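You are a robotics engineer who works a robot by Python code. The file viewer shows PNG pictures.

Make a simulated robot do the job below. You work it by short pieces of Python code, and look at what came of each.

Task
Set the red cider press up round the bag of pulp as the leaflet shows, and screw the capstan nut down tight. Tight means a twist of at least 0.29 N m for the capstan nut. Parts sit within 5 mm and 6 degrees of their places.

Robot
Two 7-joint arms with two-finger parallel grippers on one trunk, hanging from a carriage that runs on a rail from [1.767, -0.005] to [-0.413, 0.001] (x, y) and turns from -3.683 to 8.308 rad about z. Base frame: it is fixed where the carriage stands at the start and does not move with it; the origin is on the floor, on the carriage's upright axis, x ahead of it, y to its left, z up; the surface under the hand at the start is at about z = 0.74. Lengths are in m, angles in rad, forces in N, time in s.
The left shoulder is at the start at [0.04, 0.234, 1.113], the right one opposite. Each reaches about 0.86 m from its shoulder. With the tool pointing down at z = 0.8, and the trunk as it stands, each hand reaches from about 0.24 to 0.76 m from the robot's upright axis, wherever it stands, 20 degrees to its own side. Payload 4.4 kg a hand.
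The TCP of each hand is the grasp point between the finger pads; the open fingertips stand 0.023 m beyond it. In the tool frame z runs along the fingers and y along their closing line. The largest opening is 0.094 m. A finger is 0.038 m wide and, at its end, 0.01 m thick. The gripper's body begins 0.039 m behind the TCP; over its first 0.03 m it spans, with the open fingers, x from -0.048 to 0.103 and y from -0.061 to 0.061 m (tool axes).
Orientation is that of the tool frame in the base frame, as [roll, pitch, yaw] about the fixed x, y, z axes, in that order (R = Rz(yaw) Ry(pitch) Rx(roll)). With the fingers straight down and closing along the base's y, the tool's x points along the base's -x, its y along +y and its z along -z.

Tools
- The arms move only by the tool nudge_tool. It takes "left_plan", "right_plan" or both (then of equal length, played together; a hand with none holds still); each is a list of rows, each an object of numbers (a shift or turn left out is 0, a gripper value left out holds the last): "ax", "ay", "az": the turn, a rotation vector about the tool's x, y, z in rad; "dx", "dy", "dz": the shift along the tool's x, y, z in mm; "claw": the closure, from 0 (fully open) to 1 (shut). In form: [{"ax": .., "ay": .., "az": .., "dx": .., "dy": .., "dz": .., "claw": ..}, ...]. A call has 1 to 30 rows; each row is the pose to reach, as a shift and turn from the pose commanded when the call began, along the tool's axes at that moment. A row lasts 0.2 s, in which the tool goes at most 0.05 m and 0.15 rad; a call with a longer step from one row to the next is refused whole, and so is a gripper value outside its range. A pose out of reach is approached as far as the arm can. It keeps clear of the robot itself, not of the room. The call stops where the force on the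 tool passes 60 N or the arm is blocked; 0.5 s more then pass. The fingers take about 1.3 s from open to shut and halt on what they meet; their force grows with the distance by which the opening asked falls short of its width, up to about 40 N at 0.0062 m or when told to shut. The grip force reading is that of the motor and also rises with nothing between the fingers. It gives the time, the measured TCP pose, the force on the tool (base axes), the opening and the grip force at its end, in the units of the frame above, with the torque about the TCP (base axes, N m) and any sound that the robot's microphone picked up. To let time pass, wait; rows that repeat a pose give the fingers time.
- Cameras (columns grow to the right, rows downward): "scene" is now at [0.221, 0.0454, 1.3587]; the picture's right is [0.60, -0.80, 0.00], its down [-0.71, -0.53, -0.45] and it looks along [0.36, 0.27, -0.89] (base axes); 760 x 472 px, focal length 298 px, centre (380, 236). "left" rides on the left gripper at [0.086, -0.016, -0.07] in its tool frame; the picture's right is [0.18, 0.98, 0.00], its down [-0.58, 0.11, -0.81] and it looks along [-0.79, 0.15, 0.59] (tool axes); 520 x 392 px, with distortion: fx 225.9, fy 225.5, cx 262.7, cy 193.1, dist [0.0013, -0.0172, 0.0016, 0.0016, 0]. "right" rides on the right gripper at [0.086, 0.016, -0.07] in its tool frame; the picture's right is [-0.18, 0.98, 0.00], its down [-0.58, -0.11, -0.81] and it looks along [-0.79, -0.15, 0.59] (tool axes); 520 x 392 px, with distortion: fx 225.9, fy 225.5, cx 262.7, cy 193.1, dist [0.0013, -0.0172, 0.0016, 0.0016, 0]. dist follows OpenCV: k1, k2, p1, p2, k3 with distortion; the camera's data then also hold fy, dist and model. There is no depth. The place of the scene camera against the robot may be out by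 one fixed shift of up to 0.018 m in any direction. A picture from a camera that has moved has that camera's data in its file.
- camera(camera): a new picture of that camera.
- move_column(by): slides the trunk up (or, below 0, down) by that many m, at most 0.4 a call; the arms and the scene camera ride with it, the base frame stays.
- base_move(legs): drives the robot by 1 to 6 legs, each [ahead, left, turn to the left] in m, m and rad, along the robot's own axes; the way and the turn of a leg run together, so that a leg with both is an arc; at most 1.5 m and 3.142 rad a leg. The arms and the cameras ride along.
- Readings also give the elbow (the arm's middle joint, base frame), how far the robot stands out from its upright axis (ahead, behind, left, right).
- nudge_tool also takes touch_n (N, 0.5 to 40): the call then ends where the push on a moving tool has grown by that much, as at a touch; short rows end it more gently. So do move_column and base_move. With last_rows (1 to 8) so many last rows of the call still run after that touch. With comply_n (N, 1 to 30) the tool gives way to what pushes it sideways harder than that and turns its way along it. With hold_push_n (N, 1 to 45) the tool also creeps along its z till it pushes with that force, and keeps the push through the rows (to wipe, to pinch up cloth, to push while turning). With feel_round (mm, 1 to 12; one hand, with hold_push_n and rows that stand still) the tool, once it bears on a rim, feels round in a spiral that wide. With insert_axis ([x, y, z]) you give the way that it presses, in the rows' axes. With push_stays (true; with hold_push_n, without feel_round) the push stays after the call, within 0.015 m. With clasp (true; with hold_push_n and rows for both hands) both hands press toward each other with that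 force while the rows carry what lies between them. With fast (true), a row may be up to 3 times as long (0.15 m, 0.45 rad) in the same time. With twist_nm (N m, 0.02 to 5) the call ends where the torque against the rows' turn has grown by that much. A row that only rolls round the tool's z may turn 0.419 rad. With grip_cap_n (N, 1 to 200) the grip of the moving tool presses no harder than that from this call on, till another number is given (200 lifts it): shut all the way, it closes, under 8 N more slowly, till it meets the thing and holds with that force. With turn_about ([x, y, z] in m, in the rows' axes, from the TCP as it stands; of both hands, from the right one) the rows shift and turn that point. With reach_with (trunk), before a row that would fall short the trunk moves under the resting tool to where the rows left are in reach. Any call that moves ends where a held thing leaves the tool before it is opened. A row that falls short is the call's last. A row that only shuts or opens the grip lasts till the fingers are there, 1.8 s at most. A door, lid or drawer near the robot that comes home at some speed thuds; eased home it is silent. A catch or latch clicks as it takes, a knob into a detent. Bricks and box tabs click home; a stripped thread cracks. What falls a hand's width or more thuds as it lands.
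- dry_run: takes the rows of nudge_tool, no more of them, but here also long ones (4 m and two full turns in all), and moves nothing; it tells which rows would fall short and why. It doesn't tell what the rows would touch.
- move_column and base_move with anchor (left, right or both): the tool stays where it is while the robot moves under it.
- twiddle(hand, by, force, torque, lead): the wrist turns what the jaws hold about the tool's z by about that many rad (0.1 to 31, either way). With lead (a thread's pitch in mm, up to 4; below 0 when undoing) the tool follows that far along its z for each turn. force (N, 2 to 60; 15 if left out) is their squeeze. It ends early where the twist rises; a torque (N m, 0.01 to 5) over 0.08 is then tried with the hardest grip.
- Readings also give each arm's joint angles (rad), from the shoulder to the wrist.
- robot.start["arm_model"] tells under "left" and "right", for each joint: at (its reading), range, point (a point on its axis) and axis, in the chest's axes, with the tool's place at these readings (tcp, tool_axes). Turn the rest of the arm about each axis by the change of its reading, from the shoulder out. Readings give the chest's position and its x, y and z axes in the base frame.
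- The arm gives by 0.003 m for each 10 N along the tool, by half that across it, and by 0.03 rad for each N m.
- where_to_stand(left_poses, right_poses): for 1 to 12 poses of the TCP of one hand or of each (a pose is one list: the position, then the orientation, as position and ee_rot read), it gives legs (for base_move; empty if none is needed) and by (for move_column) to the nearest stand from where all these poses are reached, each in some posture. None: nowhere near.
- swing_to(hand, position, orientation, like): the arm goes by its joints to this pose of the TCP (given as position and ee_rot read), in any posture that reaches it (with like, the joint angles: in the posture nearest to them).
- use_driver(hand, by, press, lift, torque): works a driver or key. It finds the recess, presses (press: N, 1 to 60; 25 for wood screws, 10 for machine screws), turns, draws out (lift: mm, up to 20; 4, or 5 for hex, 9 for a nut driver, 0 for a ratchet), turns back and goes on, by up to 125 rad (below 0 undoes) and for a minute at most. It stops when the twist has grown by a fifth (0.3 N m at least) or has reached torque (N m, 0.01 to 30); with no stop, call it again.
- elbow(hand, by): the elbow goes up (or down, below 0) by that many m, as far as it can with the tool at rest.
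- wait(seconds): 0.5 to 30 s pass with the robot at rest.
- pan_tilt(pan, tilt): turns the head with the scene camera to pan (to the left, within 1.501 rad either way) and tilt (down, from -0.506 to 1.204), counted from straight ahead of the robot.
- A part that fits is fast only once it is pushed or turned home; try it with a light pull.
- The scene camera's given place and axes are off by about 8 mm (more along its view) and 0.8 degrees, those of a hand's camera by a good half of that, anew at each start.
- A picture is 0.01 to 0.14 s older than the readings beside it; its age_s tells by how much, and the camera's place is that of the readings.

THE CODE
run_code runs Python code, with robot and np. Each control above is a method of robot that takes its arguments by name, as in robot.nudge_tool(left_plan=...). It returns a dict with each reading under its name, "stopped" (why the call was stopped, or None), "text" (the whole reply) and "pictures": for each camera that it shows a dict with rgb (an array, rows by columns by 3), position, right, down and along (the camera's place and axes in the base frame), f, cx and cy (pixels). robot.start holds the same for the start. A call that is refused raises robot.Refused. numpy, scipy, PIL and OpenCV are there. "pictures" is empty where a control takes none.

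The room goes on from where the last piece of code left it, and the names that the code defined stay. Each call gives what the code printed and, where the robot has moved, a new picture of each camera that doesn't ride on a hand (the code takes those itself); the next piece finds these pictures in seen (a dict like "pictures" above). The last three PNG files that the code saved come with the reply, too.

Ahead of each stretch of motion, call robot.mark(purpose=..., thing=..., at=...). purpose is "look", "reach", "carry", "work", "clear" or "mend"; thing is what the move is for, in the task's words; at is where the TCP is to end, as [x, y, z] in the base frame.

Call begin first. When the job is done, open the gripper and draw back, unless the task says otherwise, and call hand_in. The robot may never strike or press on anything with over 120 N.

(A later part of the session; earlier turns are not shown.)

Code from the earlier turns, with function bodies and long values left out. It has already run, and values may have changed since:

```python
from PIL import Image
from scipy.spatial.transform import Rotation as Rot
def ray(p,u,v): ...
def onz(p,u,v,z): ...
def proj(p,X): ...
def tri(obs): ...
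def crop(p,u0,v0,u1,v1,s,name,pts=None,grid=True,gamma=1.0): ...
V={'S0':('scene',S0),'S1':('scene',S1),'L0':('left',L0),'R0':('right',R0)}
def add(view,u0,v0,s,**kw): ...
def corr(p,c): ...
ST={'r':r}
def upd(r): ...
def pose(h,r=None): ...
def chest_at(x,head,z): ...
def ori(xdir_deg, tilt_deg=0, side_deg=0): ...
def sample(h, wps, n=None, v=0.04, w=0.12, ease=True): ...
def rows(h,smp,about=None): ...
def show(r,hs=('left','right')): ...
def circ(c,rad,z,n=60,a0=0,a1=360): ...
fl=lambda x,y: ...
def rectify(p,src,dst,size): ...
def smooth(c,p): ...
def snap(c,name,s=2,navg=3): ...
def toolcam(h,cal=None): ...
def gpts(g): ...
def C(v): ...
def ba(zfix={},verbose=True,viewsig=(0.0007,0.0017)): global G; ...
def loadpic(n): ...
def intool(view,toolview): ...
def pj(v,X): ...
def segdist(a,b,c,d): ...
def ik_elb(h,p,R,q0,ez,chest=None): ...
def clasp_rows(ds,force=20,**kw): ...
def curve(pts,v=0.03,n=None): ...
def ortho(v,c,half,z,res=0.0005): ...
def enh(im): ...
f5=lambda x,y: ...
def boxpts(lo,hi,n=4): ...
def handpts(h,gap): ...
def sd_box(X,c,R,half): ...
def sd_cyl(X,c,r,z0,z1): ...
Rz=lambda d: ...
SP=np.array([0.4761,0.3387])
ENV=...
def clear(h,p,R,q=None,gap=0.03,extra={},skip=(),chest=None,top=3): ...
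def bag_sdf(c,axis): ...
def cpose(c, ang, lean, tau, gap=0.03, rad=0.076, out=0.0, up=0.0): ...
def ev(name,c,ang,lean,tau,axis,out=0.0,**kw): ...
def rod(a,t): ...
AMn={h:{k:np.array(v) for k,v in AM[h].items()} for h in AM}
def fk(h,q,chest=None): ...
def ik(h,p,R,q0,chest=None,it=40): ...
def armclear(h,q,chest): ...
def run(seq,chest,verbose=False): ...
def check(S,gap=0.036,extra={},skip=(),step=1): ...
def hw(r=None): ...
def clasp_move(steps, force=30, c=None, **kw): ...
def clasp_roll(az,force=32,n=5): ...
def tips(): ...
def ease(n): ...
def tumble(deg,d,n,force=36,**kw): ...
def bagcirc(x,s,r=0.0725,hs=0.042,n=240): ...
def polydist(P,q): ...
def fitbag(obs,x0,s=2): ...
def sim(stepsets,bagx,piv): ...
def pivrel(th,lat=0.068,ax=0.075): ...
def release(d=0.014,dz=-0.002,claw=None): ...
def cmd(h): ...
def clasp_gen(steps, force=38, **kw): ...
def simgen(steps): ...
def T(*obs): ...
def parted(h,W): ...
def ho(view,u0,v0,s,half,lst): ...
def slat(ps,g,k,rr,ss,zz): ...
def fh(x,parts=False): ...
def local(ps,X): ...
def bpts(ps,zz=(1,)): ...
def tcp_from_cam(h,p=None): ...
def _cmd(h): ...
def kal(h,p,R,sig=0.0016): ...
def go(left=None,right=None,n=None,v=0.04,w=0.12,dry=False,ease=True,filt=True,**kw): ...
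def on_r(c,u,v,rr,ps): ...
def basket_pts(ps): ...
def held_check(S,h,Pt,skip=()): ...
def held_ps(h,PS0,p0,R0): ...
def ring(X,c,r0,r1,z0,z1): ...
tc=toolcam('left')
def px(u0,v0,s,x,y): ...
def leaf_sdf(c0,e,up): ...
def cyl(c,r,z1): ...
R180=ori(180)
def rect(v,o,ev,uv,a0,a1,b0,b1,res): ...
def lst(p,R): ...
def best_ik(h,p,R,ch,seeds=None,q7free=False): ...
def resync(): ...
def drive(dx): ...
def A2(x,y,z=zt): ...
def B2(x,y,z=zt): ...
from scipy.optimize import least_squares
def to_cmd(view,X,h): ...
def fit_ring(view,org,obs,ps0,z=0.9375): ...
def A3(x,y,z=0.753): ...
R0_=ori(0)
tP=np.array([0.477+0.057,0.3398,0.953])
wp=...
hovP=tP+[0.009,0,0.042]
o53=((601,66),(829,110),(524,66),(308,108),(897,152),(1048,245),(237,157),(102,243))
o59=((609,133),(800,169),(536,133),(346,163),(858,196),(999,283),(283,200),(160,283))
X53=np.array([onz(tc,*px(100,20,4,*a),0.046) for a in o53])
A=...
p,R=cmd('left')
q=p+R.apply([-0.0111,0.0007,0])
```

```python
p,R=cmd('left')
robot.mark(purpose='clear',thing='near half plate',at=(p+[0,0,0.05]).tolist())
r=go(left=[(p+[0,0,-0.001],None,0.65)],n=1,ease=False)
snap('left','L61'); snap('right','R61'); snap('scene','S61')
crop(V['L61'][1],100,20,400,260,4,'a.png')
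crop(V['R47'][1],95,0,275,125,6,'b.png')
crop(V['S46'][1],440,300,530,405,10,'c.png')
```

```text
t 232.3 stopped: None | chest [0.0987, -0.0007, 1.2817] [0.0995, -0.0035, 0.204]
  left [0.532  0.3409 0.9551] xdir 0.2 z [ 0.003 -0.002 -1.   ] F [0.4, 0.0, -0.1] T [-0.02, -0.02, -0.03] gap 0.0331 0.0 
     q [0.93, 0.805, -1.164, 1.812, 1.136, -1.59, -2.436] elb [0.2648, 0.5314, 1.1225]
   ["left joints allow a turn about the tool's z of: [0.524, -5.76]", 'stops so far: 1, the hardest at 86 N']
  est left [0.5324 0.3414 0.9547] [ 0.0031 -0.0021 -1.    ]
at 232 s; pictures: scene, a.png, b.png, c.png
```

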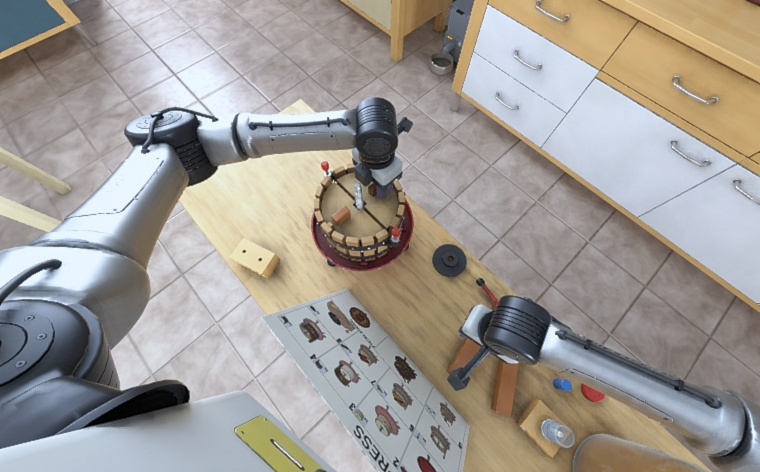

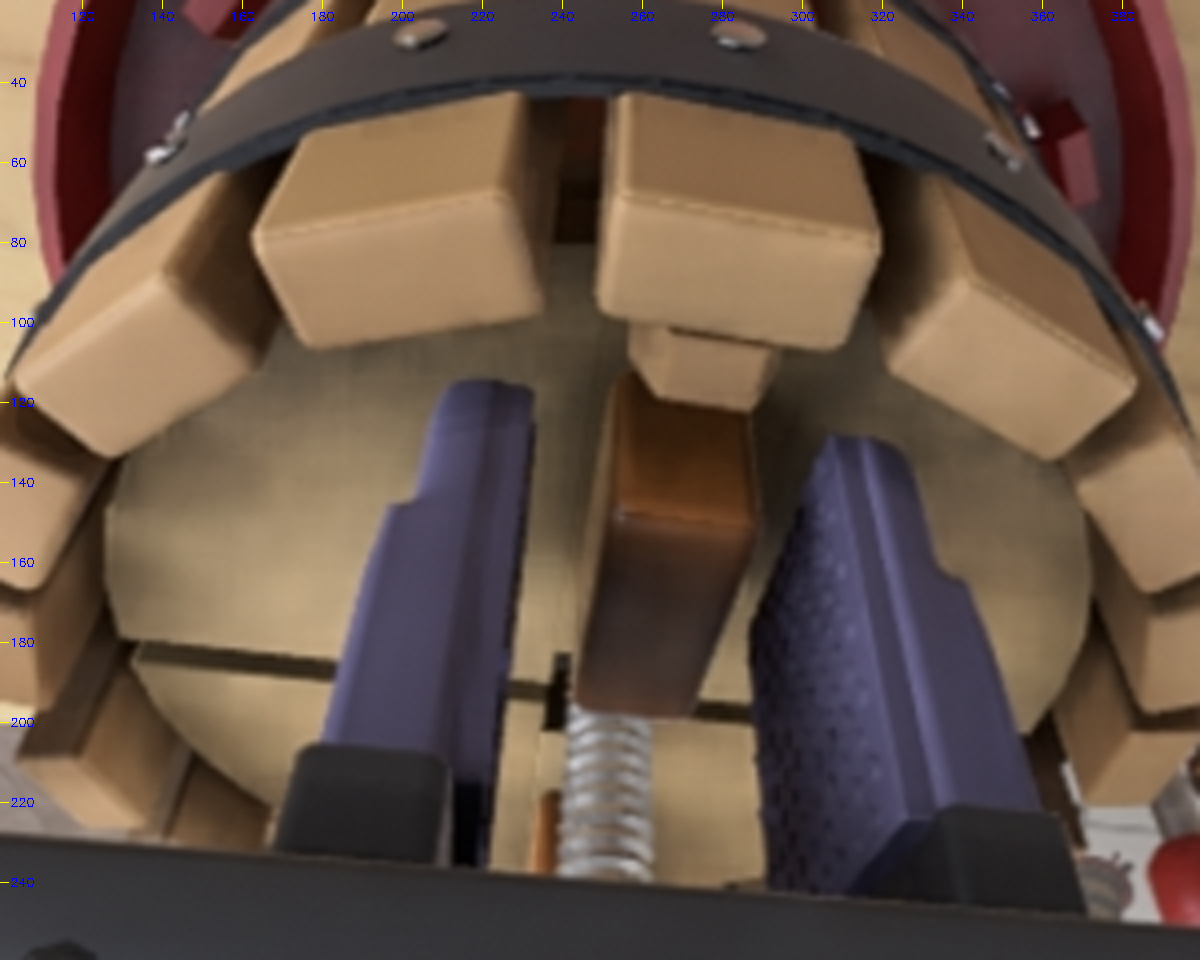

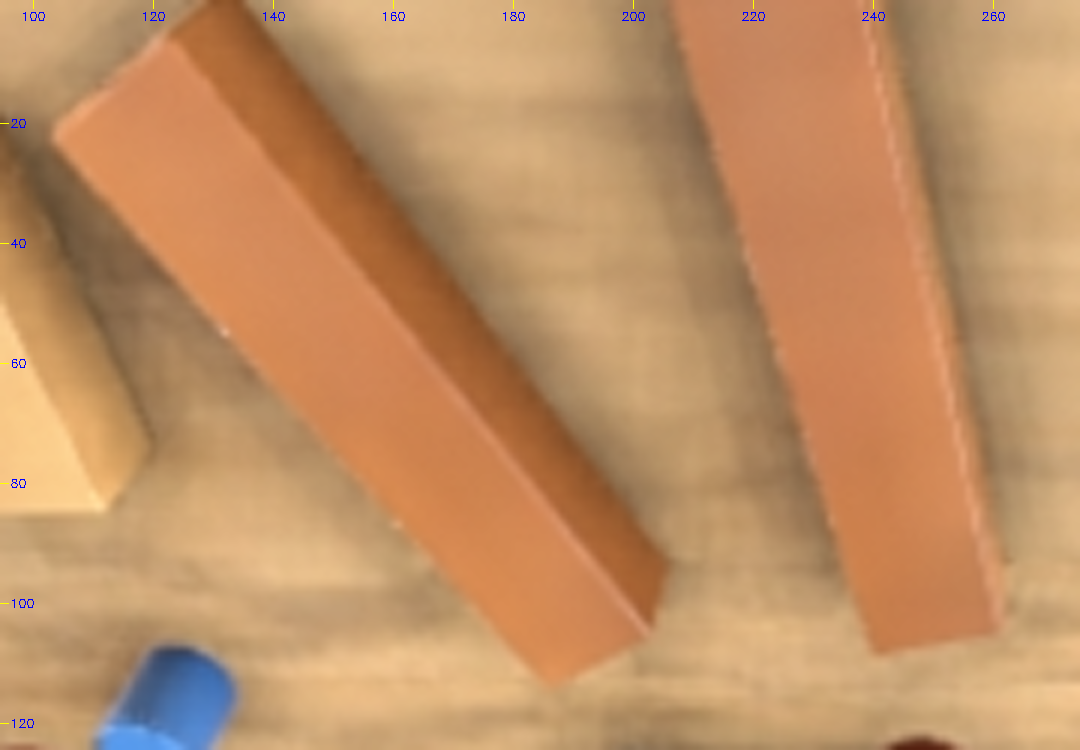

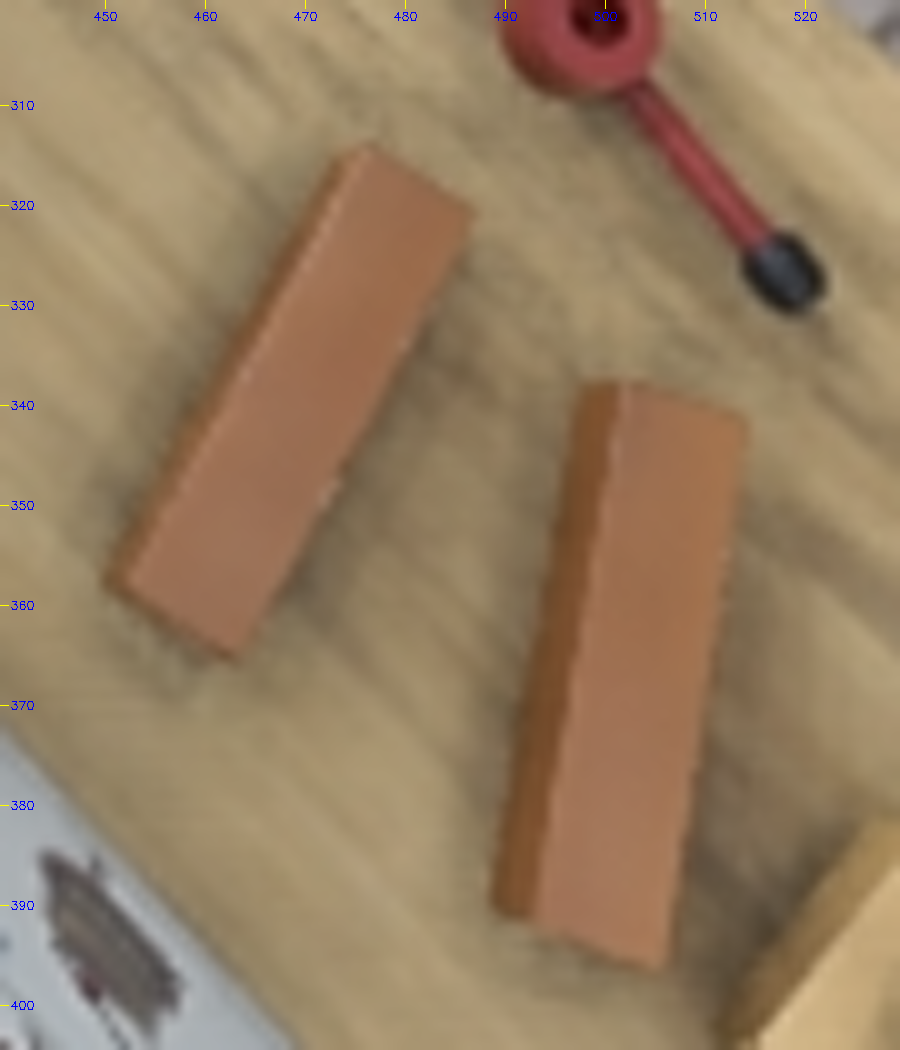

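```python
A_=('R47',95,0,6);B_=('S46',440,300,10)
print('b2'); b2=[T((A_,169,36),(B_,533,928)),T((A_,50,131),(B_,666,973)),T((A_,553,689),(B_,751,419)),T((A_,654,634),(B_,627,380))]
print('b2 bottom'); T((A_,671,564),(B_,584,380))
print('b1'); T((A_,1002,633),(B_,368,142)); T((A_,874,657),(B_,476,210))
c=C('R47')
for z in (0.768,0.771,0.774): print(z,onz(c,*px(95,0,6,654,634),z), [np.linalg.norm(onz(c,*px(95,0,6,*a),z)-onz(c,*px(95,0,6,*b),z)).round(4) for a,b in (((169,36),(50,131)),((553,689),(654,634)),((169,36),(654,634)),((1002,633),(874,657)))])
print(onz(c,*px(95,0,6,671,564),0.7395))
c=C('S46')
print([onz(c,*px(440,300,10,*a),0.771).round(4).tolist() for a in ((368,142),(476,210),(236,662),(124,594))])
Image.fromarray(V['R61'][1]['rgb']).resize((1040,784)).save('a.png')
```

```text
b2
[ 0.4038 -0.182   0.7596] [[-0.7, -1.0], [0.1, -0.4]]
[ 0.4196 -0.2119  0.7584] [[-0.1, -0.1], [-0.0, -0.0]]
[ 0.5376 -0.1424  0.7682] [[-0.7, -0.1], [-0.3, -0.3]]
[ 0.5208 -0.1134  0.77  ] [[-0.8, 0.0], [-0.4, -0.3]]
b2 bottom
[ 0.5235 -0.1142  0.7336] [[-0.4, 0.0], [-0.2, -0.2]]
b1
[ 0.517  -0.0273  0.7744] [[-0.0, 0.0], [-0.0, 0.0]]
[ 0.5247 -0.0588  0.7731] [[-0.1, 0.0], [-0.1, -0.0]]
0.768 [ 0.5221 -0.1128  0.768 ] [np.float64(0.0321), np.float64(0.0327), np.float64(0.1359), np.float64(0.0327)]
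0.771 [ 0.5202 -0.112   0.771 ] [np.float64(0.0318), np.float64(0.0324), np.float64(0.1345), np.float64(0.0324)]
0.774 [ 0.5182 -0.1112  0.774 ] [np.float64(0.0315), np.float64(0.032), np.float64(0.1332), np.float64(0.0321)]
[ 0.5201 -0.1121  0.7395]
[[0.5181, -0.0278, 0.771], [0.5254, -0.0593, 0.771], [0.3934, -0.0884, 0.771], [0.3846, -0.058, 0.771]]
at 232 s; pictures: a.png
```

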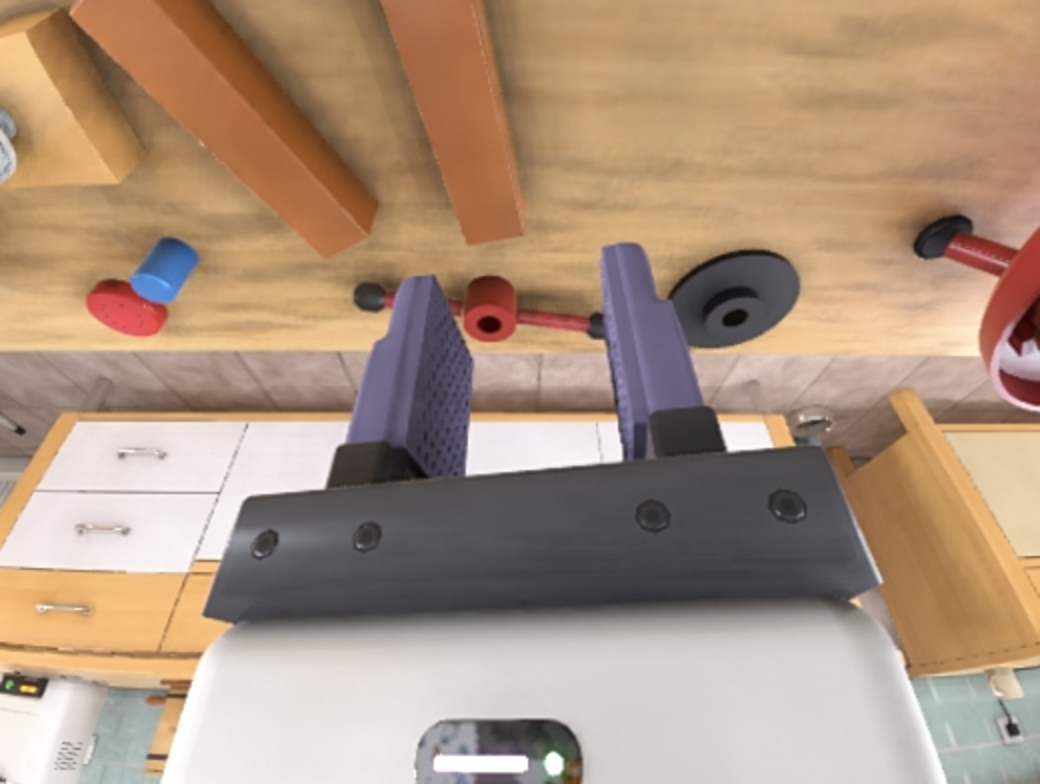

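```python
def obox(c,ang,half,z0,z1):
    u=np.array([np.cos(np.radians(ang)),np.sin(np.radians(ang))]); v=np.array([-u[1],u[0]])
    def f(X):
        X=np.atleast_2d(X); d=X[:,:2]-np.array(c); q=np.abs(np.c_[d@u,d@v,X[:,2]-(z0+z1)/2])-[half[0],half[1],(z1-z0)/2]
        return np.linalg.norm(np.maximum(q,0),axis=1)+np.minimum(q.max(1),0)
    return f
ENV['b1']=obox((0.4553,-0.0584),12.6,(0.067,0.0163),0.739,0.7715); ENV['b2']=obox((0.469,-0.160),30,(0.067,0.0163),0.739,0.7715)
ENV['plates']=lambda X: np.minimum(ring(X,SP,0.01,0.086,0.9,0.917),np.minimum(obox((SP[0]-0.05,SP[1]),0,(0.02,0.0085),0.9,0.942)(X),obox((SP[0]+0.05,SP[1]),0,(0.02,0.0085),0.9,0.942)(X)))
Rb1=ori(192.6); gb1=np.r_[np.array([0.4565,-0.0578])+0.047*Rb1.apply([1,0,0])[:2],0.7715-0.008+0.0222]
print(gb1,clear('right',gb1,Rb1,None,gap=0.055,top=4))
p,R=cmd('left')
for lp,lo_ in (((0.49,0.585,1.03),(88,20)),((0.47,0.585,1.02),(95,12)),((0.46,0.58,1.0),(95,15))):
    Rl=ori(*lo_); wpL=[(p+[0.002,0,0.05],None,None),((0.535,0.44,1.035),ori(35,4),None),(lp,Rl,0.0)]
    check({'left':sample('left',wpL,40)},gap=0.04,skip=('plates','halfA'))
    cam=tc; Xs=Rl.inv().apply(np.array([[SP[0],SP[1],1.04],[SP[0],SP[1],0.95],[SP[0]-0.067,SP[1]+0.04,0.95],[SP[0]+0.067,SP[1]+0.04,0.95]])-lp); print(np.round(proj(tc,Xs)))
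wpR=[(gb1+[0.012,0.006,0.075],Rb1,0.42),(gb1+[0,0,0.04],Rb1,0.42)]
check({'right':sample('right',wpR,20)},gap=0.055)
```

```text
[ 0.4106 -0.0681  0.7857] [(0.011, 'fing', 'b1'), (0.014, 'cam', 'leaf'), (0.024, 'fing', 'table'), (0.031, 'camarm', 'leaf')]
left min [(0.014, 'box', 'spindle', 0), (0.018, 'body', 'spindle', 0), (0.025, 'rail', 'spindle', 0), (0.033, 'hold', 'spindle', 0), (0.036, 'fing', 'spindle', 2)] limit margin 0.28 err 0.1 q [ 0.88  1.13 -0.85  1.39  1.64 -1.63 -1.65] elb [0.1687 0.5906 1.1827]
[[230. 242.]
 [236. 184.]
 [188. 170.]
 [283. 181.]]
left min [(0.014, 'box', 'spindle', 0), (0.018, 'body', 'spindle', 0), (0.025, 'rail', 'spindle', 0), (0.033, 'hold', 'spindle', 0), (0.036, 'fing', 'spindle', 2)] limit margin 0.28 err 0.1 q [ 0.82  1.21 -0.86  1.54  1.54 -1.53 -1.46] elb [0.1409 0.598  1.1916]
[[220. 273.]
 [226. 212.]
 [180. 196.]
 [275. 209.]]
left min [(0.014, 'box', 'spindle', 0), (0.018, 'body', 'spindle', 0), (0.025, 'rail', 'spindle', 0), (0.033, 'hold', 'spindle', 0), (0.036, 'fing', 'spindle', 2)] limit margin 0.28 err 0.1 q [ 0.76  1.23 -0.86  1.54  1.59 -1.47 -1.49] elb [0.1317 0.5984 1.1883]
[[227. 279.]
 [233. 216.]
 [186. 202.]
 [284. 214.]]
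right min [(0.024, 'elbow', 'demi', 19), (0.034, 'cam', 'leaf', 19), (0.034, 'fing', 'b1', 19), (0.044, 'upper', 'demi', 19)] limit margin 0.33 err 0.1 q [ 1.06  0.63 -2.    2.12  0.8  -1.24  1.71] elb [ 0.4948 -0.3573  1.1151]
at 232 s; pictures: none, as the robot has not moved
```

```python
def swivel(h,q,dz,ch=None):
    lo,hi=AMn[h]['range'].T; t,Rt,pts,axs=fk(h,q,ch); z0=pts[3][2]; R=Rot.from_matrix(Rt); t0=t
    for i in range(300):
        t,Rt,pts,axs=fk(h,q,ch)
        if (pts[3][2]-z0)*np.sign(dz)>=abs(dz): break
        J=np.vstack([np.cross(axs,t-pts).T,axs.T]); n=np.linalg.svd(J)[2][-1]
        if (fk(h,q+1e-3*n,ch)[2][3][2]-pts[3][2])*np.sign(dz)<0: n=-n
        q2=q+0.01*n
        if min((q2-lo).min(),(hi-q2).min())<0.08: break
        q=ik(h,t0,R,q2,ch)[0]
    return q
def sim(h,q,legs,ch,gap=0.055,skip=()):
    lo,hi=AMn[h]['range'].T
    for nm,p,R in legs:
        t,Rt,_,_=fk(h,q,ch); R0=Rot.from_matrix(Rt); res=[]; ml=9; we=0
        n=int(max(np.linalg.norm(p-t)/0.02,(R0.inv()*R).magnitude()/0.1,2))
        for a in np.linspace(0,1,n+1)[1:]:
            pp=t+a*(np.array(p)-t); RR=R0*Rot.from_rotvec(a*(R0.inv()*R).as_rotvec())
            q,e1,_=ik(h,pp,RR,q,ch); ml=min(ml,(q-lo).min(),(hi-q).min()); we=max(we,e1)
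            res+=[c for c in clear(h,pp,RR,q,gap=gap,chest=ch,top=40,skip=skip) if c[1] in('elbow','upper','fore','wrist')]
        print('  ',nm,sorted(res)[:1],'ml %.2f err %.1f'%(ml,we),np.round(q,2),np.round(fk(h,q,ch)[2][3],2))
    return q
Rb2=ori(210); gb2=np.r_[np.array([0.4705,-0.1595])+0.047*Rb2.apply([1,0,0])[:2],0.7857]
pl1=np.array([0.43,0.3675,0.9637]); pl2=np.array([0.43,0.3125,0.9637])
legs=[('b1',gb1,Rb1),('up',gb1+[0.01,0.1,0.2],R180),('pl1',pl1,R180),('over',np.array([0.44,0,0.95]),ori(200)),('b2',gb2,Rb2),('up',gb2+[0.01,0.2,0.2],R180),('pl2',pl2,R180),('washer',np.array([0.5935,0.125,0.772]),ori(200)),('sp',np.array([0.477,0.34,1.04]),ori(240)),('nut',np.array([0.589,-0.0475,0.785]),ori(260)),('sp',np.array([0.477,0.34,1.05]),ori(260))]
qr=np.array(ST['r']['right_joint angles'])
for zc,de in ((1.282,0.1),(1.342,0.0),(1.342,0.06)):
    ch=chest_at(0.099,0.206,zc); print(zc,de); q=swivel('right',qr,de,ch) if de else qr; print(np.round(q,2),fk('right',q,ch)[2][3]); sim('right',q,legs,ch)
```

```text
1.282 0.1
[ 1.59  0.42 -2.29  2.15  1.15 -0.98  1.85] [ 0.5574 -0.2773  1.268 ]
   b1 [(0.102, 'wrist', 'leaf')] ml 0.17 err 0.0 [ 1.29  0.41 -2.4   2.01  0.79 -0.93  1.97] [ 0.54 -0.28  1.16]
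   up [(0.112, 'wrist', 'leaf')] ml 0.19 err 0.0 [ 1.62  0.3  -2.07  2.22  1.3  -1.16  2.17] [ 0.56 -0.23  1.28]
   pl1 [(0.07, 'wrist', 'spindle')] ml 0.00 err 49.1 [ 1.02 -0.4  -1.36  1.02  0.92 -1.67  1.69] [0.43 0.01 1.11]
   over [(0.027, 'elbow', 'demi')] ml 0.07 err 0.0 [ 0.91  0.52 -1.43  2.2   0.99 -1.73  1.44] [ 0.48 -0.32  1.08]
   b2 [(-0.022, 'elbow', 'demi')] ml 0.30 err 0.0 [ 0.68  0.96 -1.62  2.06  0.69 -1.18  0.98] [ 0.39 -0.47  1.09]
   up [(-0.022, 'elbow', 'demi')] ml 0.16 err 0.0 [ 0.91  0.45 -1.32  2.21  1.04 -1.85  1.81] [ 0.49 -0.3   1.07]
   pl2 [(0.058, 'elbow', 'demi')] ml 0.07 err 0.0 [ 1.01 -0.33 -1.41  1.24  0.95 -1.7   1.69] [ 0.44 -0.01  1.1 ]
   washer [(0.006, 'wrist', 'pin2')] ml 0.11 err 0.0 [ 0.9   0.07 -1.51  1.05  0.97 -1.26  0.91] [ 0.47 -0.16  1.05]
   sp [(0.034, 'wrist', 'pin2')] ml 0.01 err 0.0 [ 1.27 -0.4  -1.43  1.05  1.2  -1.65  0.57] [0.46 0.01 1.19]
   nut [(0.029, 'elbow', 'demi')] ml 0.06 err 0.0 [ 0.97  0.54 -1.66  1.52  1.04 -1.17 -0.07] [ 0.49 -0.33  1.09]
   sp [(0.038, 'elbow', 'demi')] ml 0.01 err 0.0 [ 1.31 -0.39 -1.45  1.06  1.25 -1.64  0.24] [0.47 0.01 1.2 ]
1.342 0.0
[ 1.24  0.59 -1.87  2.15  1.06 -1.33  1.66] [ 0.5244 -0.338   1.2277]
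   b1 [(0.048, 'elbow', 'demi')] ml 0.38 err 0.0 [ 0.92  0.54 -2.04  1.83  0.7  -1.06  1.65] [ 0.47 -0.33  1.13]
   up [(0.053, 'elbow', 'demi')] ml 0.38 err 0.0 [ 1.16  0.41 -1.77  2.13  1.05 -1.48  1.99] [ 0.53 -0.27  1.19]
   pl1 [(0.07, 'fore', 'spindle')] ml 0.00 err 63.2 [ 1.11 -0.4  -1.7   0.91  1.2  -1.42  1.73] [0.44 0.01 1.19]
   over [(0.051, 'wrist', 'spindle')] ml 0.08 err 0.0 [ 1.2   0.48 -1.9   2.09  1.02 -1.33  1.59] [ 0.53 -0.3   1.21]
   b2 [(0.027, 'elbow', 'demi')] ml 0.41 err 0.0 [ 0.99  0.79 -2.16  1.88  0.67 -0.88  1.25] [ 0.46 -0.42  1.17]
   up [(0.032, 'elbow', 'demi')] ml 0.38 err 0.0 [ 1.18  0.46 -1.78  2.12  1.07 -1.44  1.93] [ 0.53 -0.29  1.2 ]
   pl2 [(0.071, 'wrist', 'spindle')] ml 0.06 err 0.0 [ 1.12 -0.34 -1.7   1.13  1.17 -1.42  1.74] [ 0.45 -0.01  1.19]
   washer [(0.006, 'wrist', 'pin2')] ml 0.10 err 0.0 [ 0.94 -0.04 -1.8   0.77  1.22 -1.01  0.85] [ 0.47 -0.12  1.12]
   sp [(0.034, 'wrist', 'pin2')] ml 0.00 err 0.4 [ 1.23 -0.4  -1.57  0.98  1.24 -1.51  0.55] [0.46 0.01 1.23]
   nut [(0.08, 'wrist', 'pin2')] ml 0.06 err 0.0 [ 0.97  0.45 -1.82  1.33  1.09 -0.99 -0.09] [ 0.49 -0.29  1.14]
   sp [(0.085, 'wrist', 'pin2')] ml 0.00 err 0.0 [ 1.27 -0.4  -1.6   1.    1.29 -1.5   0.22] [0.46 0.01 1.24]
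1.342 0.06
[ 1.46  0.51 -2.13  2.15  1.12 -1.13  1.77] [ 0.5479 -0.307   1.2877]
   b1 [(0.097, 'elbow', 'demi')] ml 0.29 err 0.0 [ 1.08  0.45 -2.27  1.83  0.74 -0.93  1.83] [ 0.51 -0.3   1.16]
   up [(0.104, 'elbow', 'demi')] ml 0.31 err 0.0 [ 1.36  0.35 -1.99  2.13  1.13 -1.28  2.1 ] [ 0.55 -0.25  1.26]
   pl1 [(0.07, 'wrist', 'spindle')] ml 0.00 err 63.7 [ 0.93 -0.4  -1.4   0.91  0.85 -1.59  1.64] [0.41 0.01 1.15]
   over [(0.049, 'elbow', 'demi')] ml 0.08 err 0.0 [ 0.85  0.52 -1.51  2.09  0.88 -1.61  1.39] [ 0.47 -0.33  1.12]
   b2 [(0.009, 'elbow', 'demi')] ml 0.42 err 0.0 [ 0.64  0.88 -1.68  1.88  0.65 -1.06  0.98] [ 0.39 -0.45  1.13]
   up [(0.01, 'elbow', 'demi')] ml 0.27 err 0.0 [ 0.83  0.47 -1.4   2.12  0.92 -1.74  1.74] [ 0.47 -0.31  1.11]
   pl2 [(0.071, 'wrist', 'spindle')] ml 0.06 err 0.0 [ 0.92 -0.34 -1.44  1.13  0.86 -1.6   1.62] [ 0.42 -0.01  1.14]
   washer [(0.006, 'wrist', 'pin2')] ml 0.10 err 0.0 [ 0.83 -0.03 -1.5   0.77  0.95 -1.12  0.78] [ 0.45 -0.12  1.09]
   sp [(0.034, 'wrist', 'pin2')] ml 0.00 err 0.4 [ 1.23 -0.4  -1.57  0.98  1.24 -1.51  0.55] [0.46 0.01 1.23]
   nut [(0.08, 'wrist', 'pin2')] ml 0.06 err 0.0 [ 0.97  0.45 -1.82  1.33  1.09 -0.99 -0.09] [ 0.49 -0.29  1.14]
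   sp [(0.085, 'wrist', 'pin2')] ml 0.00 err 0.0 [ 1.27 -0.4  -1.6   1.    1.29 -1.5   0.22] [0.46 0.01 1.24]
at 232 s; pictures: none, as the robot has not moved
```

```python
legs=[('hov',gb1+[0,0,0.06],Rb1),('b1',gb1,Rb1),('up',gb1+[0.01,0.15,0.22],R180),('pl1',pl1+[0,0,0.04],R180),('over',np.array([0.44,0.05,0.98]),ori(200)),('b2',gb2,Rb2),('up',gb2+[0.01,0.25,0.22],R180),('pl2',pl2+[0,0,0.04],R180),('o',np.array([0.55,0.15,0.98]),ori(200)),('washer',np.array([0.5935,0.125,0.772]),ori(220)),('o',np.array([0.57,0.15,1.0]),ori(230)),('sp',np.array([0.477,0.34,1.04]),ori(240)),('o',np.array([0.55,0.1,1.0]),ori(250)),('nut',np.array([0.589,-0.0475,0.785]),ori(260)),('o',np.array([0.55,0.1,1.0]),ori(260)),('sp',np.array([0.477,0.34,1.05]),ori(260))]
for x,hd,zc in ((0.10,0.65,1.34),(0.16,0.6,1.34),(0.14,0.75,1.34)):
    ch=chest_at(x,hd,zc); print(x,hd,zc,fk('right',qr,ch)[0]); sim('right',qr,legs,ch)
```

```text
0.1 0.65 1.34 [0.4374 0.1274 0.9731]
   hov [(0.128, 'elbow', 'demi')] ml 0.26 err 0.0 [ 0.85  0.96 -2.04  2.21  0.49 -1.13  2.07] [ 0.58 -0.29  1.17]
   b1 [(0.102, 'wrist', 'leaf')] ml 0.36 err 0.0 [ 0.77  0.88 -2.05  2.02  0.45 -1.02  2.08] [ 0.57 -0.27  1.14]
   up [(0.111, 'wrist', 'leaf')] ml 0.17 err 0.0 [ 1.14  0.7  -1.73  2.34  1.03 -1.5   2.34] [ 0.63 -0.17  1.21]
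   pl1 [(0.108, 'wrist', 'spindle')] ml 0.22 err 0.0 [ 1.22  0.04 -1.61  1.39  1.24 -1.46  2.02] [0.54 0.06 1.21]
   over [(0.104, 'wrist', 'spindle')] ml 0.18 err 0.0 [ 1.15  0.81 -1.83  2.34  0.96 -1.39  1.93] [ 0.63 -0.21  1.22]
   b2 [(0.044, 'wrist', 'airlock')] ml 0.17 err 0.0 [ 0.74  1.13 -2.14  2.04  0.29 -0.81  1.73] [ 0.56 -0.36  1.19]
   up [(0.063, 'wrist', 'airlock')] ml 0.15 err 0.0 [ 1.14  0.78 -1.72  2.35  1.03 -1.48  2.27] [ 0.63 -0.2   1.21]
   pl2 [(0.109, 'wrist', 'spindle')] ml 0.21 err 0.0 [ 1.2   0.18 -1.61  1.62  1.2  -1.49  2.12] [0.57 0.02 1.2 ]
   o [(0.107, 'wrist', 'spindle')] ml 0.53 err 0.0 [ 1.21  0.68 -1.69  1.89  1.19 -1.34  1.58] [ 0.63 -0.15  1.23]
   washer [(0.074, 'wrist', 'pin2')] ml 0.66 err 0.0 [ 0.96  0.53 -1.83  1.32  1.11 -0.93  0.97] [ 0.59 -0.13  1.14]
   o [(0.079, 'wrist', 'pin2')] ml 0.64 err 0.0 [ 1.31  0.69 -1.75  1.88  1.27 -1.31  1.02] [ 0.64 -0.16  1.26]
   sp [(0.134, 'wrist', 'spindle')] ml 0.56 err 0.0 [ 1.37  0.16 -1.69  1.48  1.38 -1.41  0.95] [0.58 0.04 1.26]
   o [(0.135, 'wrist', 'spindle')] ml 0.47 err 0.0 [ 1.33  0.81 -1.82  2.04  1.22 -1.28  0.74] [ 0.64 -0.2   1.27]
   nut [(0.114, 'wrist', 'nut')] ml 0.48 err 0.0 [ 0.99  0.92 -2.02  1.67  0.95 -0.77  0.36] [ 0.6  -0.26  1.19]
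   o [(0.131, 'wrist', 'nut')] ml 0.47 err 0.0 [ 1.35  0.8  -1.85  2.04  1.22 -1.26  0.57] [ 0.64 -0.19  1.27]
   sp [(0.143, 'wrist', 'spindle')] ml 0.49 err 0.0 [ 1.41  0.16 -1.71  1.5   1.42 -1.39  0.61] [0.58 0.04 1.27]
0.16 0.6 1.34 [0.5034 0.1104 0.9731]
   hov [(0.123, 'elbow', 'demi')] ml 0.23 err 0.0 [ 0.79  0.83 -2.07  2.26  0.4  -1.25  2.17] [ 0.62 -0.28  1.14]
   b1 [(0.102, 'wrist', 'leaf')] ml 0.32 err 0.0 [ 0.72  0.77 -2.08  2.07  0.36 -1.13  2.17] [ 0.61 -0.27  1.11]
   up [(0.111, 'wrist', 'leaf')] ml 0.13 err 0.0 [ 1.04  0.54 -1.7   2.38  0.97 -1.63  2.46] [ 0.66 -0.14  1.17]
   pl1 [(0.108, 'wrist', 'spindle')] ml 0.18 err 0.0 [ 1.15 -0.09 -1.57  1.41  1.15 -1.54  2.1 ] [0.57 0.07 1.19]
   over [(0.104, 'wrist', 'spindle')] ml 0.12 err 0.0 [ 1.07  0.65 -1.82  2.39  0.89 -1.51  2.06] [ 0.67 -0.18  1.18]
   b2 [(0.044, 'wrist', 'airlock')] ml 0.11 err 0.0 [ 0.7   1.04 -2.19  2.1   0.17 -0.94  1.85] [ 0.6  -0.36  1.17]
   up [(0.063, 'wrist', 'airlock')] ml 0.09 err 0.0 [ 1.04  0.62 -1.69  2.4   0.96 -1.61  2.39] [ 0.66 -0.17  1.17]
   pl2 [(0.109, 'wrist', 'spindle')] ml 0.16 err 0.0 [ 1.12  0.05 -1.57  1.64  1.12 -1.58  2.19] [0.6  0.03 1.18]
   o [(0.107, 'wrist', 'spindle')] ml 0.44 err 0.0 [ 1.14  0.57 -1.65  1.98  1.11 -1.43  1.7 ] [ 0.67 -0.15  1.2 ]
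   washer [(0.074, 'wrist', 'pin2')] ml 0.57 err 0.0 [ 0.92  0.48 -1.82  1.43  0.98 -1.    1.11] [ 0.63 -0.14  1.12]
   o [(0.079, 'wrist', 'pin2')] ml 0.54 err 0.0 [ 1.26  0.59 -1.73  1.97  1.2  -1.38  1.16] [ 0.69 -0.15  1.24]
   sp [(0.134, 'wrist', 'spindle')] ml 0.44 err 0.0 [ 1.32  0.04 -1.66  1.52  1.32 -1.47  1.06] [0.62 0.05 1.24]
   o [(0.135, 'wrist', 'spindle')] ml 0.38 err 0.0 [ 1.28  0.69 -1.8   2.14  1.15 -1.35  0.89] [ 0.69 -0.18  1.25]
   nut [(0.114, 'wrist', 'nut')] ml 0.38 err 0.0 [ 0.96  0.86 -2.03  1.79  0.8  -0.85  0.53] [ 0.65 -0.27  1.18]
   o [(0.131, 'wrist', 'nut')] ml 0.38 err 0.0 [ 1.31  0.69 -1.83  2.14  1.16 -1.33  0.73] [ 0.69 -0.18  1.25]
   sp [(0.143, 'wrist', 'spindle')] ml 0.41 err 0.0 [ 1.36  0.04 -1.69  1.54  1.37 -1.44  0.72] [0.62 0.05 1.26]
0.14 0.75 1.34 [0.463  0.1605 0.9731]
   hov [(0.118, 'wrist', 'pin2')] ml 0.20 err 0.0 [ 0.74  0.95 -2.07  2.28  0.34 -1.2   2.27] [ 0.64 -0.25  1.15]
   b1 [(0.102, 'wrist', 'leaf')] ml 0.29 err 0.0 [ 0.68  0.88 -2.07  2.09  0.3  -1.08  2.28] [ 0.62 -0.24  1.13]
   up [(0.111, 'wrist', 'leaf')] ml 0.06 err 0.0 [ 1.05  0.71 -1.72  2.45  0.94 -1.58  2.52] [ 0.67 -0.13  1.18]
   pl1 [(0.108, 'wrist', 'spindle')] ml 0.11 err 0.0 [ 1.18  0.11 -1.57  1.53  1.18 -1.51  2.18] [0.59 0.08 1.2 ]
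   over [(0.104, 'wrist', 'spindle')] ml 0.06 err 0.0 [ 1.06  0.83 -1.84  2.45  0.85 -1.46  2.12] [ 0.68 -0.17  1.2 ]
   b2 [(0.044, 'wrist', 'airlock')] ml 0.06 err 0.0 [ 0.61  1.12 -2.17  2.09  0.07 -0.89  2.  ] [ 0.62 -0.32  1.18]
   up [(0.063, 'wrist', 'airlock')] ml 0.03 err 0.0 [ 1.04  0.8  -1.71  2.47  0.94 -1.55  2.45] [ 0.67 -0.16  1.19]
   pl2 [(0.109, 'wrist', 'spindle')] ml 0.09 err 0.0 [ 1.15  0.24 -1.58  1.75  1.15 -1.54  2.27] [0.62 0.04 1.19]
   o [(0.107, 'wrist', 'spindle')] ml 0.46 err 0.0 [ 1.15  0.77 -1.67  2.05  1.12 -1.37  1.75] [ 0.68 -0.14  1.22]
   washer [(0.074, 'wrist', 'pin2')] ml 0.50 err 0.0 [ 0.92  0.64 -1.84  1.51  0.98 -0.94  1.19] [ 0.65 -0.12  1.14]
   o [(0.079, 'wrist', 'pin2')] ml 0.47 err 0.0 [ 1.27  0.79 -1.75  2.05  1.2  -1.33  1.2 ] [ 0.69 -0.14  1.25]
   sp [(0.134, 'wrist', 'spindle')] ml 0.49 err 0.0 [ 1.34  0.24 -1.67  1.64  1.34 -1.43  1.13] [0.63 0.06 1.25]
   o [(0.135, 'wrist', 'spindle')] ml 0.31 err 0.0 [ 1.29  0.89 -1.83  2.2   1.13 -1.3   0.92] [ 0.69 -0.18  1.26]
   nut [(0.114, 'wrist', 'nut')] ml 0.32 err 0.0 [ 0.93  1.01 -2.05  1.82  0.76 -0.78  0.61] [ 0.66 -0.25  1.2 ]
   o [(0.131, 'wrist', 'nut')] ml 0.31 err 0.0 [ 1.31  0.89 -1.86  2.2   1.14 -1.29  0.76] [ 0.7  -0.17  1.27]
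   sp [(0.143, 'wrist', 'spindle')] ml 0.34 err 0.0 [ 1.39  0.24 -1.7   1.65  1.38 -1.41  0.79] [0.64 0.06 1.27]
at 232 s; pictures: none, as the robot has not moved
```

```python
TURN,DZ=0.42,0.06
Dz=Rot.from_euler('z',-TURN); cb=np.array([0.099,0,0])
lp=np.array([0.45,0.58,1.035]); Rl=ori(100,20)
lp0=cb+Dz.apply(lp-cb)-[0,0,DZ]; Rl0=Dz*Rl; print(lp0)
p,R=cmd('left')
wpL=[(p+[0.002,0,0.045],None,None),((0.59,0.355,1.01),ori(30,7),None),(lp0,Rl0,0.0)]
S=go(left=wpL,dry=True); check({'left':sample('left',wpL,40)},gap=0.04,skip=('plates','halfA')); check({'left':sample('left',wpL,40)[12:]},gap=0.094)
q=np.array(ST['r']['left_joint angles'])
for s in sample('left',wpL,30): q,_,_=ik('left',s[0],s[1],q)
for a in np.linspace(0,1,7):
    ch=chest_at(0.099,0.206+a*TURN,1.342)
    for h,qq,g in (('left',q,0.094),('right',qr,0.042)):
        t,Rt,pts,_=fk(h,qq,ch); print(round(a,2),h,np.round(t,3),clear(h,t,Rot.from_matrix(Rt),qq,gap=g,chest=ch,top=2))
Xs=Rl.inv().apply(np.array([[SP[0],SP[1],1.04],[SP[0],SP[1],0.95],[SP[0]-0.067,SP[1]+0.04,0.95],[SP[0]+0.067,SP[1]+0.04,0.95]])-lp); print(np.round(proj(tc,Xs)))
```

```text
[0.656  0.3865 0.975 ]
15 every row is in reach
left min [(0.013, 'box', 'spindle', 0), (0.017, 'body', 'spindle', 0), (0.024, 'rail', 'spindle', 0), (0.033, 'hold', 'spindle', 0), (0.035, 'fing', 'spindle', 2)] limit margin 0.25 err 0.1 q [ 1.03  0.54 -0.94  1.07  1.36 -1.65 -1.63] elb [0.3435 0.4662 1.127 ]
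left min [(0.03, 'fing', 'halfA', 26), (0.056, 'fing', 'plates', 19), (0.066, 'fing', 'spindle', 0), (0.071, 'fing', 'pin1', 0), (0.072, 'fing', 'pulp', 27)] limit margin 0.25 err 0.1 q [ 1.03  0.54 -0.93  1.07  1.36 -1.65 -1.63] elb [0.3434 0.4659 1.1265]
0.0 left [0.658 0.385 1.035] [(0.082, 'fing', 'halfA'), (0.096, 'fing', 'plates')]
0.0 right [ 0.458 -0.03   0.975] [(0.135, 'elbow', 'demi'), (0.151, 'cam', 'leaf')]
0.17 left [0.629 0.423 1.035] [(0.08, 'fing', 'halfA'), (0.099, 'fing', 'pin1')]
0.17 right [ 0.46  -0.005  0.975] [(0.152, 'cam', 'leaf'), (0.152, 'elbow', 'demi')]
0.33 left [0.598 0.459 1.035] [(0.074, 'fing', 'pin1'), (0.083, 'fing', 'halfA')]
0.33 right [0.459 0.021 0.975] [(0.15, 'body', 'pin2'), (0.151, 'cam', 'leaf')]
0.5 left [0.565 0.493 1.035] [(0.061, 'fing', 'pin1'), (0.089, 'fing', 'halfA')]
0.5 right [0.457 0.046 0.975] [(0.127, 'body', 'pin2'), (0.13, 'rail', 'pin2')]
0.67 left [0.529 0.525 1.035] [(0.067, 'fing', 'pin1'), (0.1, 'fing', 'halfA')]
0.67 right [0.453 0.071 0.975] [(0.106, 'body', 'pin2'), (0.109, 'rail', 'pin2')]
0.83 left [0.492 0.553 1.035] [(0.088, 'fing', 'pin1'), (0.119, 'fing', 'halfA')]
0.83 right [0.447 0.095 0.975] [(0.09, 'body', 'pin2'), (0.09, 'fing', 'pin2')]
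1.0 left [0.452 0.58  1.035] [(0.119, 'fing', 'pin1'), (0.143, 'fing', 'halfA')]
1.0 right [0.439 0.119 0.975] [(0.073, 'fing', 'pin2'), (0.079, 'hold', 'pin2')]
[[223. 238.]
 [229. 180.]
 [186. 162.]
 [279. 179.]]
at 232 s; pictures: scene
```

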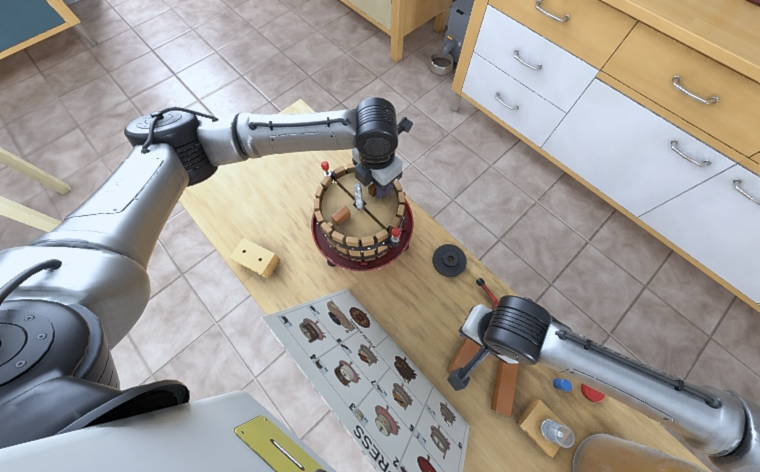

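```python
Rl=ori(97,26); Rl0=Dz*Rl
wpL=[(p+[0.002,0,0.045],None,None),((0.59,0.355,1.01),ori(30,9),None),(lp0,Rl0,0.0)]
check({'left':sample('left',wpL,40)[12:]},gap=0.094)
robot.mark(purpose='clear',thing='near half plate',at=lp0.tolist())
r=go(left=wpL)
robot.mark(purpose='reach',thing='first block',at=gb1.tolist())
r=upd(robot.move_column(by=DZ)); print(r['stopped'])
r=upd(robot.base_move(legs=[[0.0,0.0,TURN]])); resync(); show(r,('left','right'))
snap('left','L62'); snap('right','R62'); snap('scene','S62')
```

```text
left min [(0.032, 'fing', 'halfA', 26), (0.057, 'fing', 'plates', 19), (0.065, 'fing', 'spindle', 0), (0.07, 'fing', 'pin1', 0), (0.075, 'fing', 'pulp', 25)] limit margin 0.23 err 0.1 q [ 1.05  0.52 -0.93  0.98  1.45 -1.68 -1.74] elb [0.3499 0.4601 1.1288]
t 235.8 stopped: None | chest [0.0986, -0.0006, 1.2817] [0.0995, -0.0035, 0.204]
  left [0.6565 0.3854 0.9742] xdir 72.9 z [-0.13  -0.415 -0.9  ] F [0.3, 0.1, -0.2] T [0.0, -0.03, -0.02] gap 0.0937 0.0 
     q [1.042, 0.515, -0.915, 0.991, 1.433, -1.688, -1.735] elb [0.3508, 0.4569, 1.1259]
   ["left joints allow a turn about the tool's z of: [1.222, -4.712]", 'stops so far: 1, the hardest at 86 N']
  est left [0.6561 0.3862 0.9744] [-0.1291 -0.4161 -0.9001]
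None
t 238.9 stopped: None | chest [0.1, -0.0004, 1.3388] [0.1014, -0.0009, 0.631]
  left [0.4486 0.5799 1.0344] xdir 97.1 z [ 0.052 -0.433 -0.9  ] F [0.0, 0.2, -0.3] T [0.0, -0.02, -0.03] gap 0.0937 0.1 
     q [1.045, 0.52, -0.922, 0.995, 1.44, -1.688, -1.73] elb [0.1401, 0.5238, 1.1869]
  right [0.4394 0.1202 0.9739] xdir -143.7 z [-0.003  0.004 -1.   ] F [0.5, -0.5, -0.4] T [0.01, -0.01, -0.01] gap 0.0419 0.0 
     q [1.246, 0.592, -1.871, 2.154, 1.068, -1.333, 1.66] elb [0.6256, -0.1314, 1.2267]
   ['stops so far: 1, the hardest at 86 N']
at 239 s; pictures: scene, L62.png, R62.png, S62.png
```

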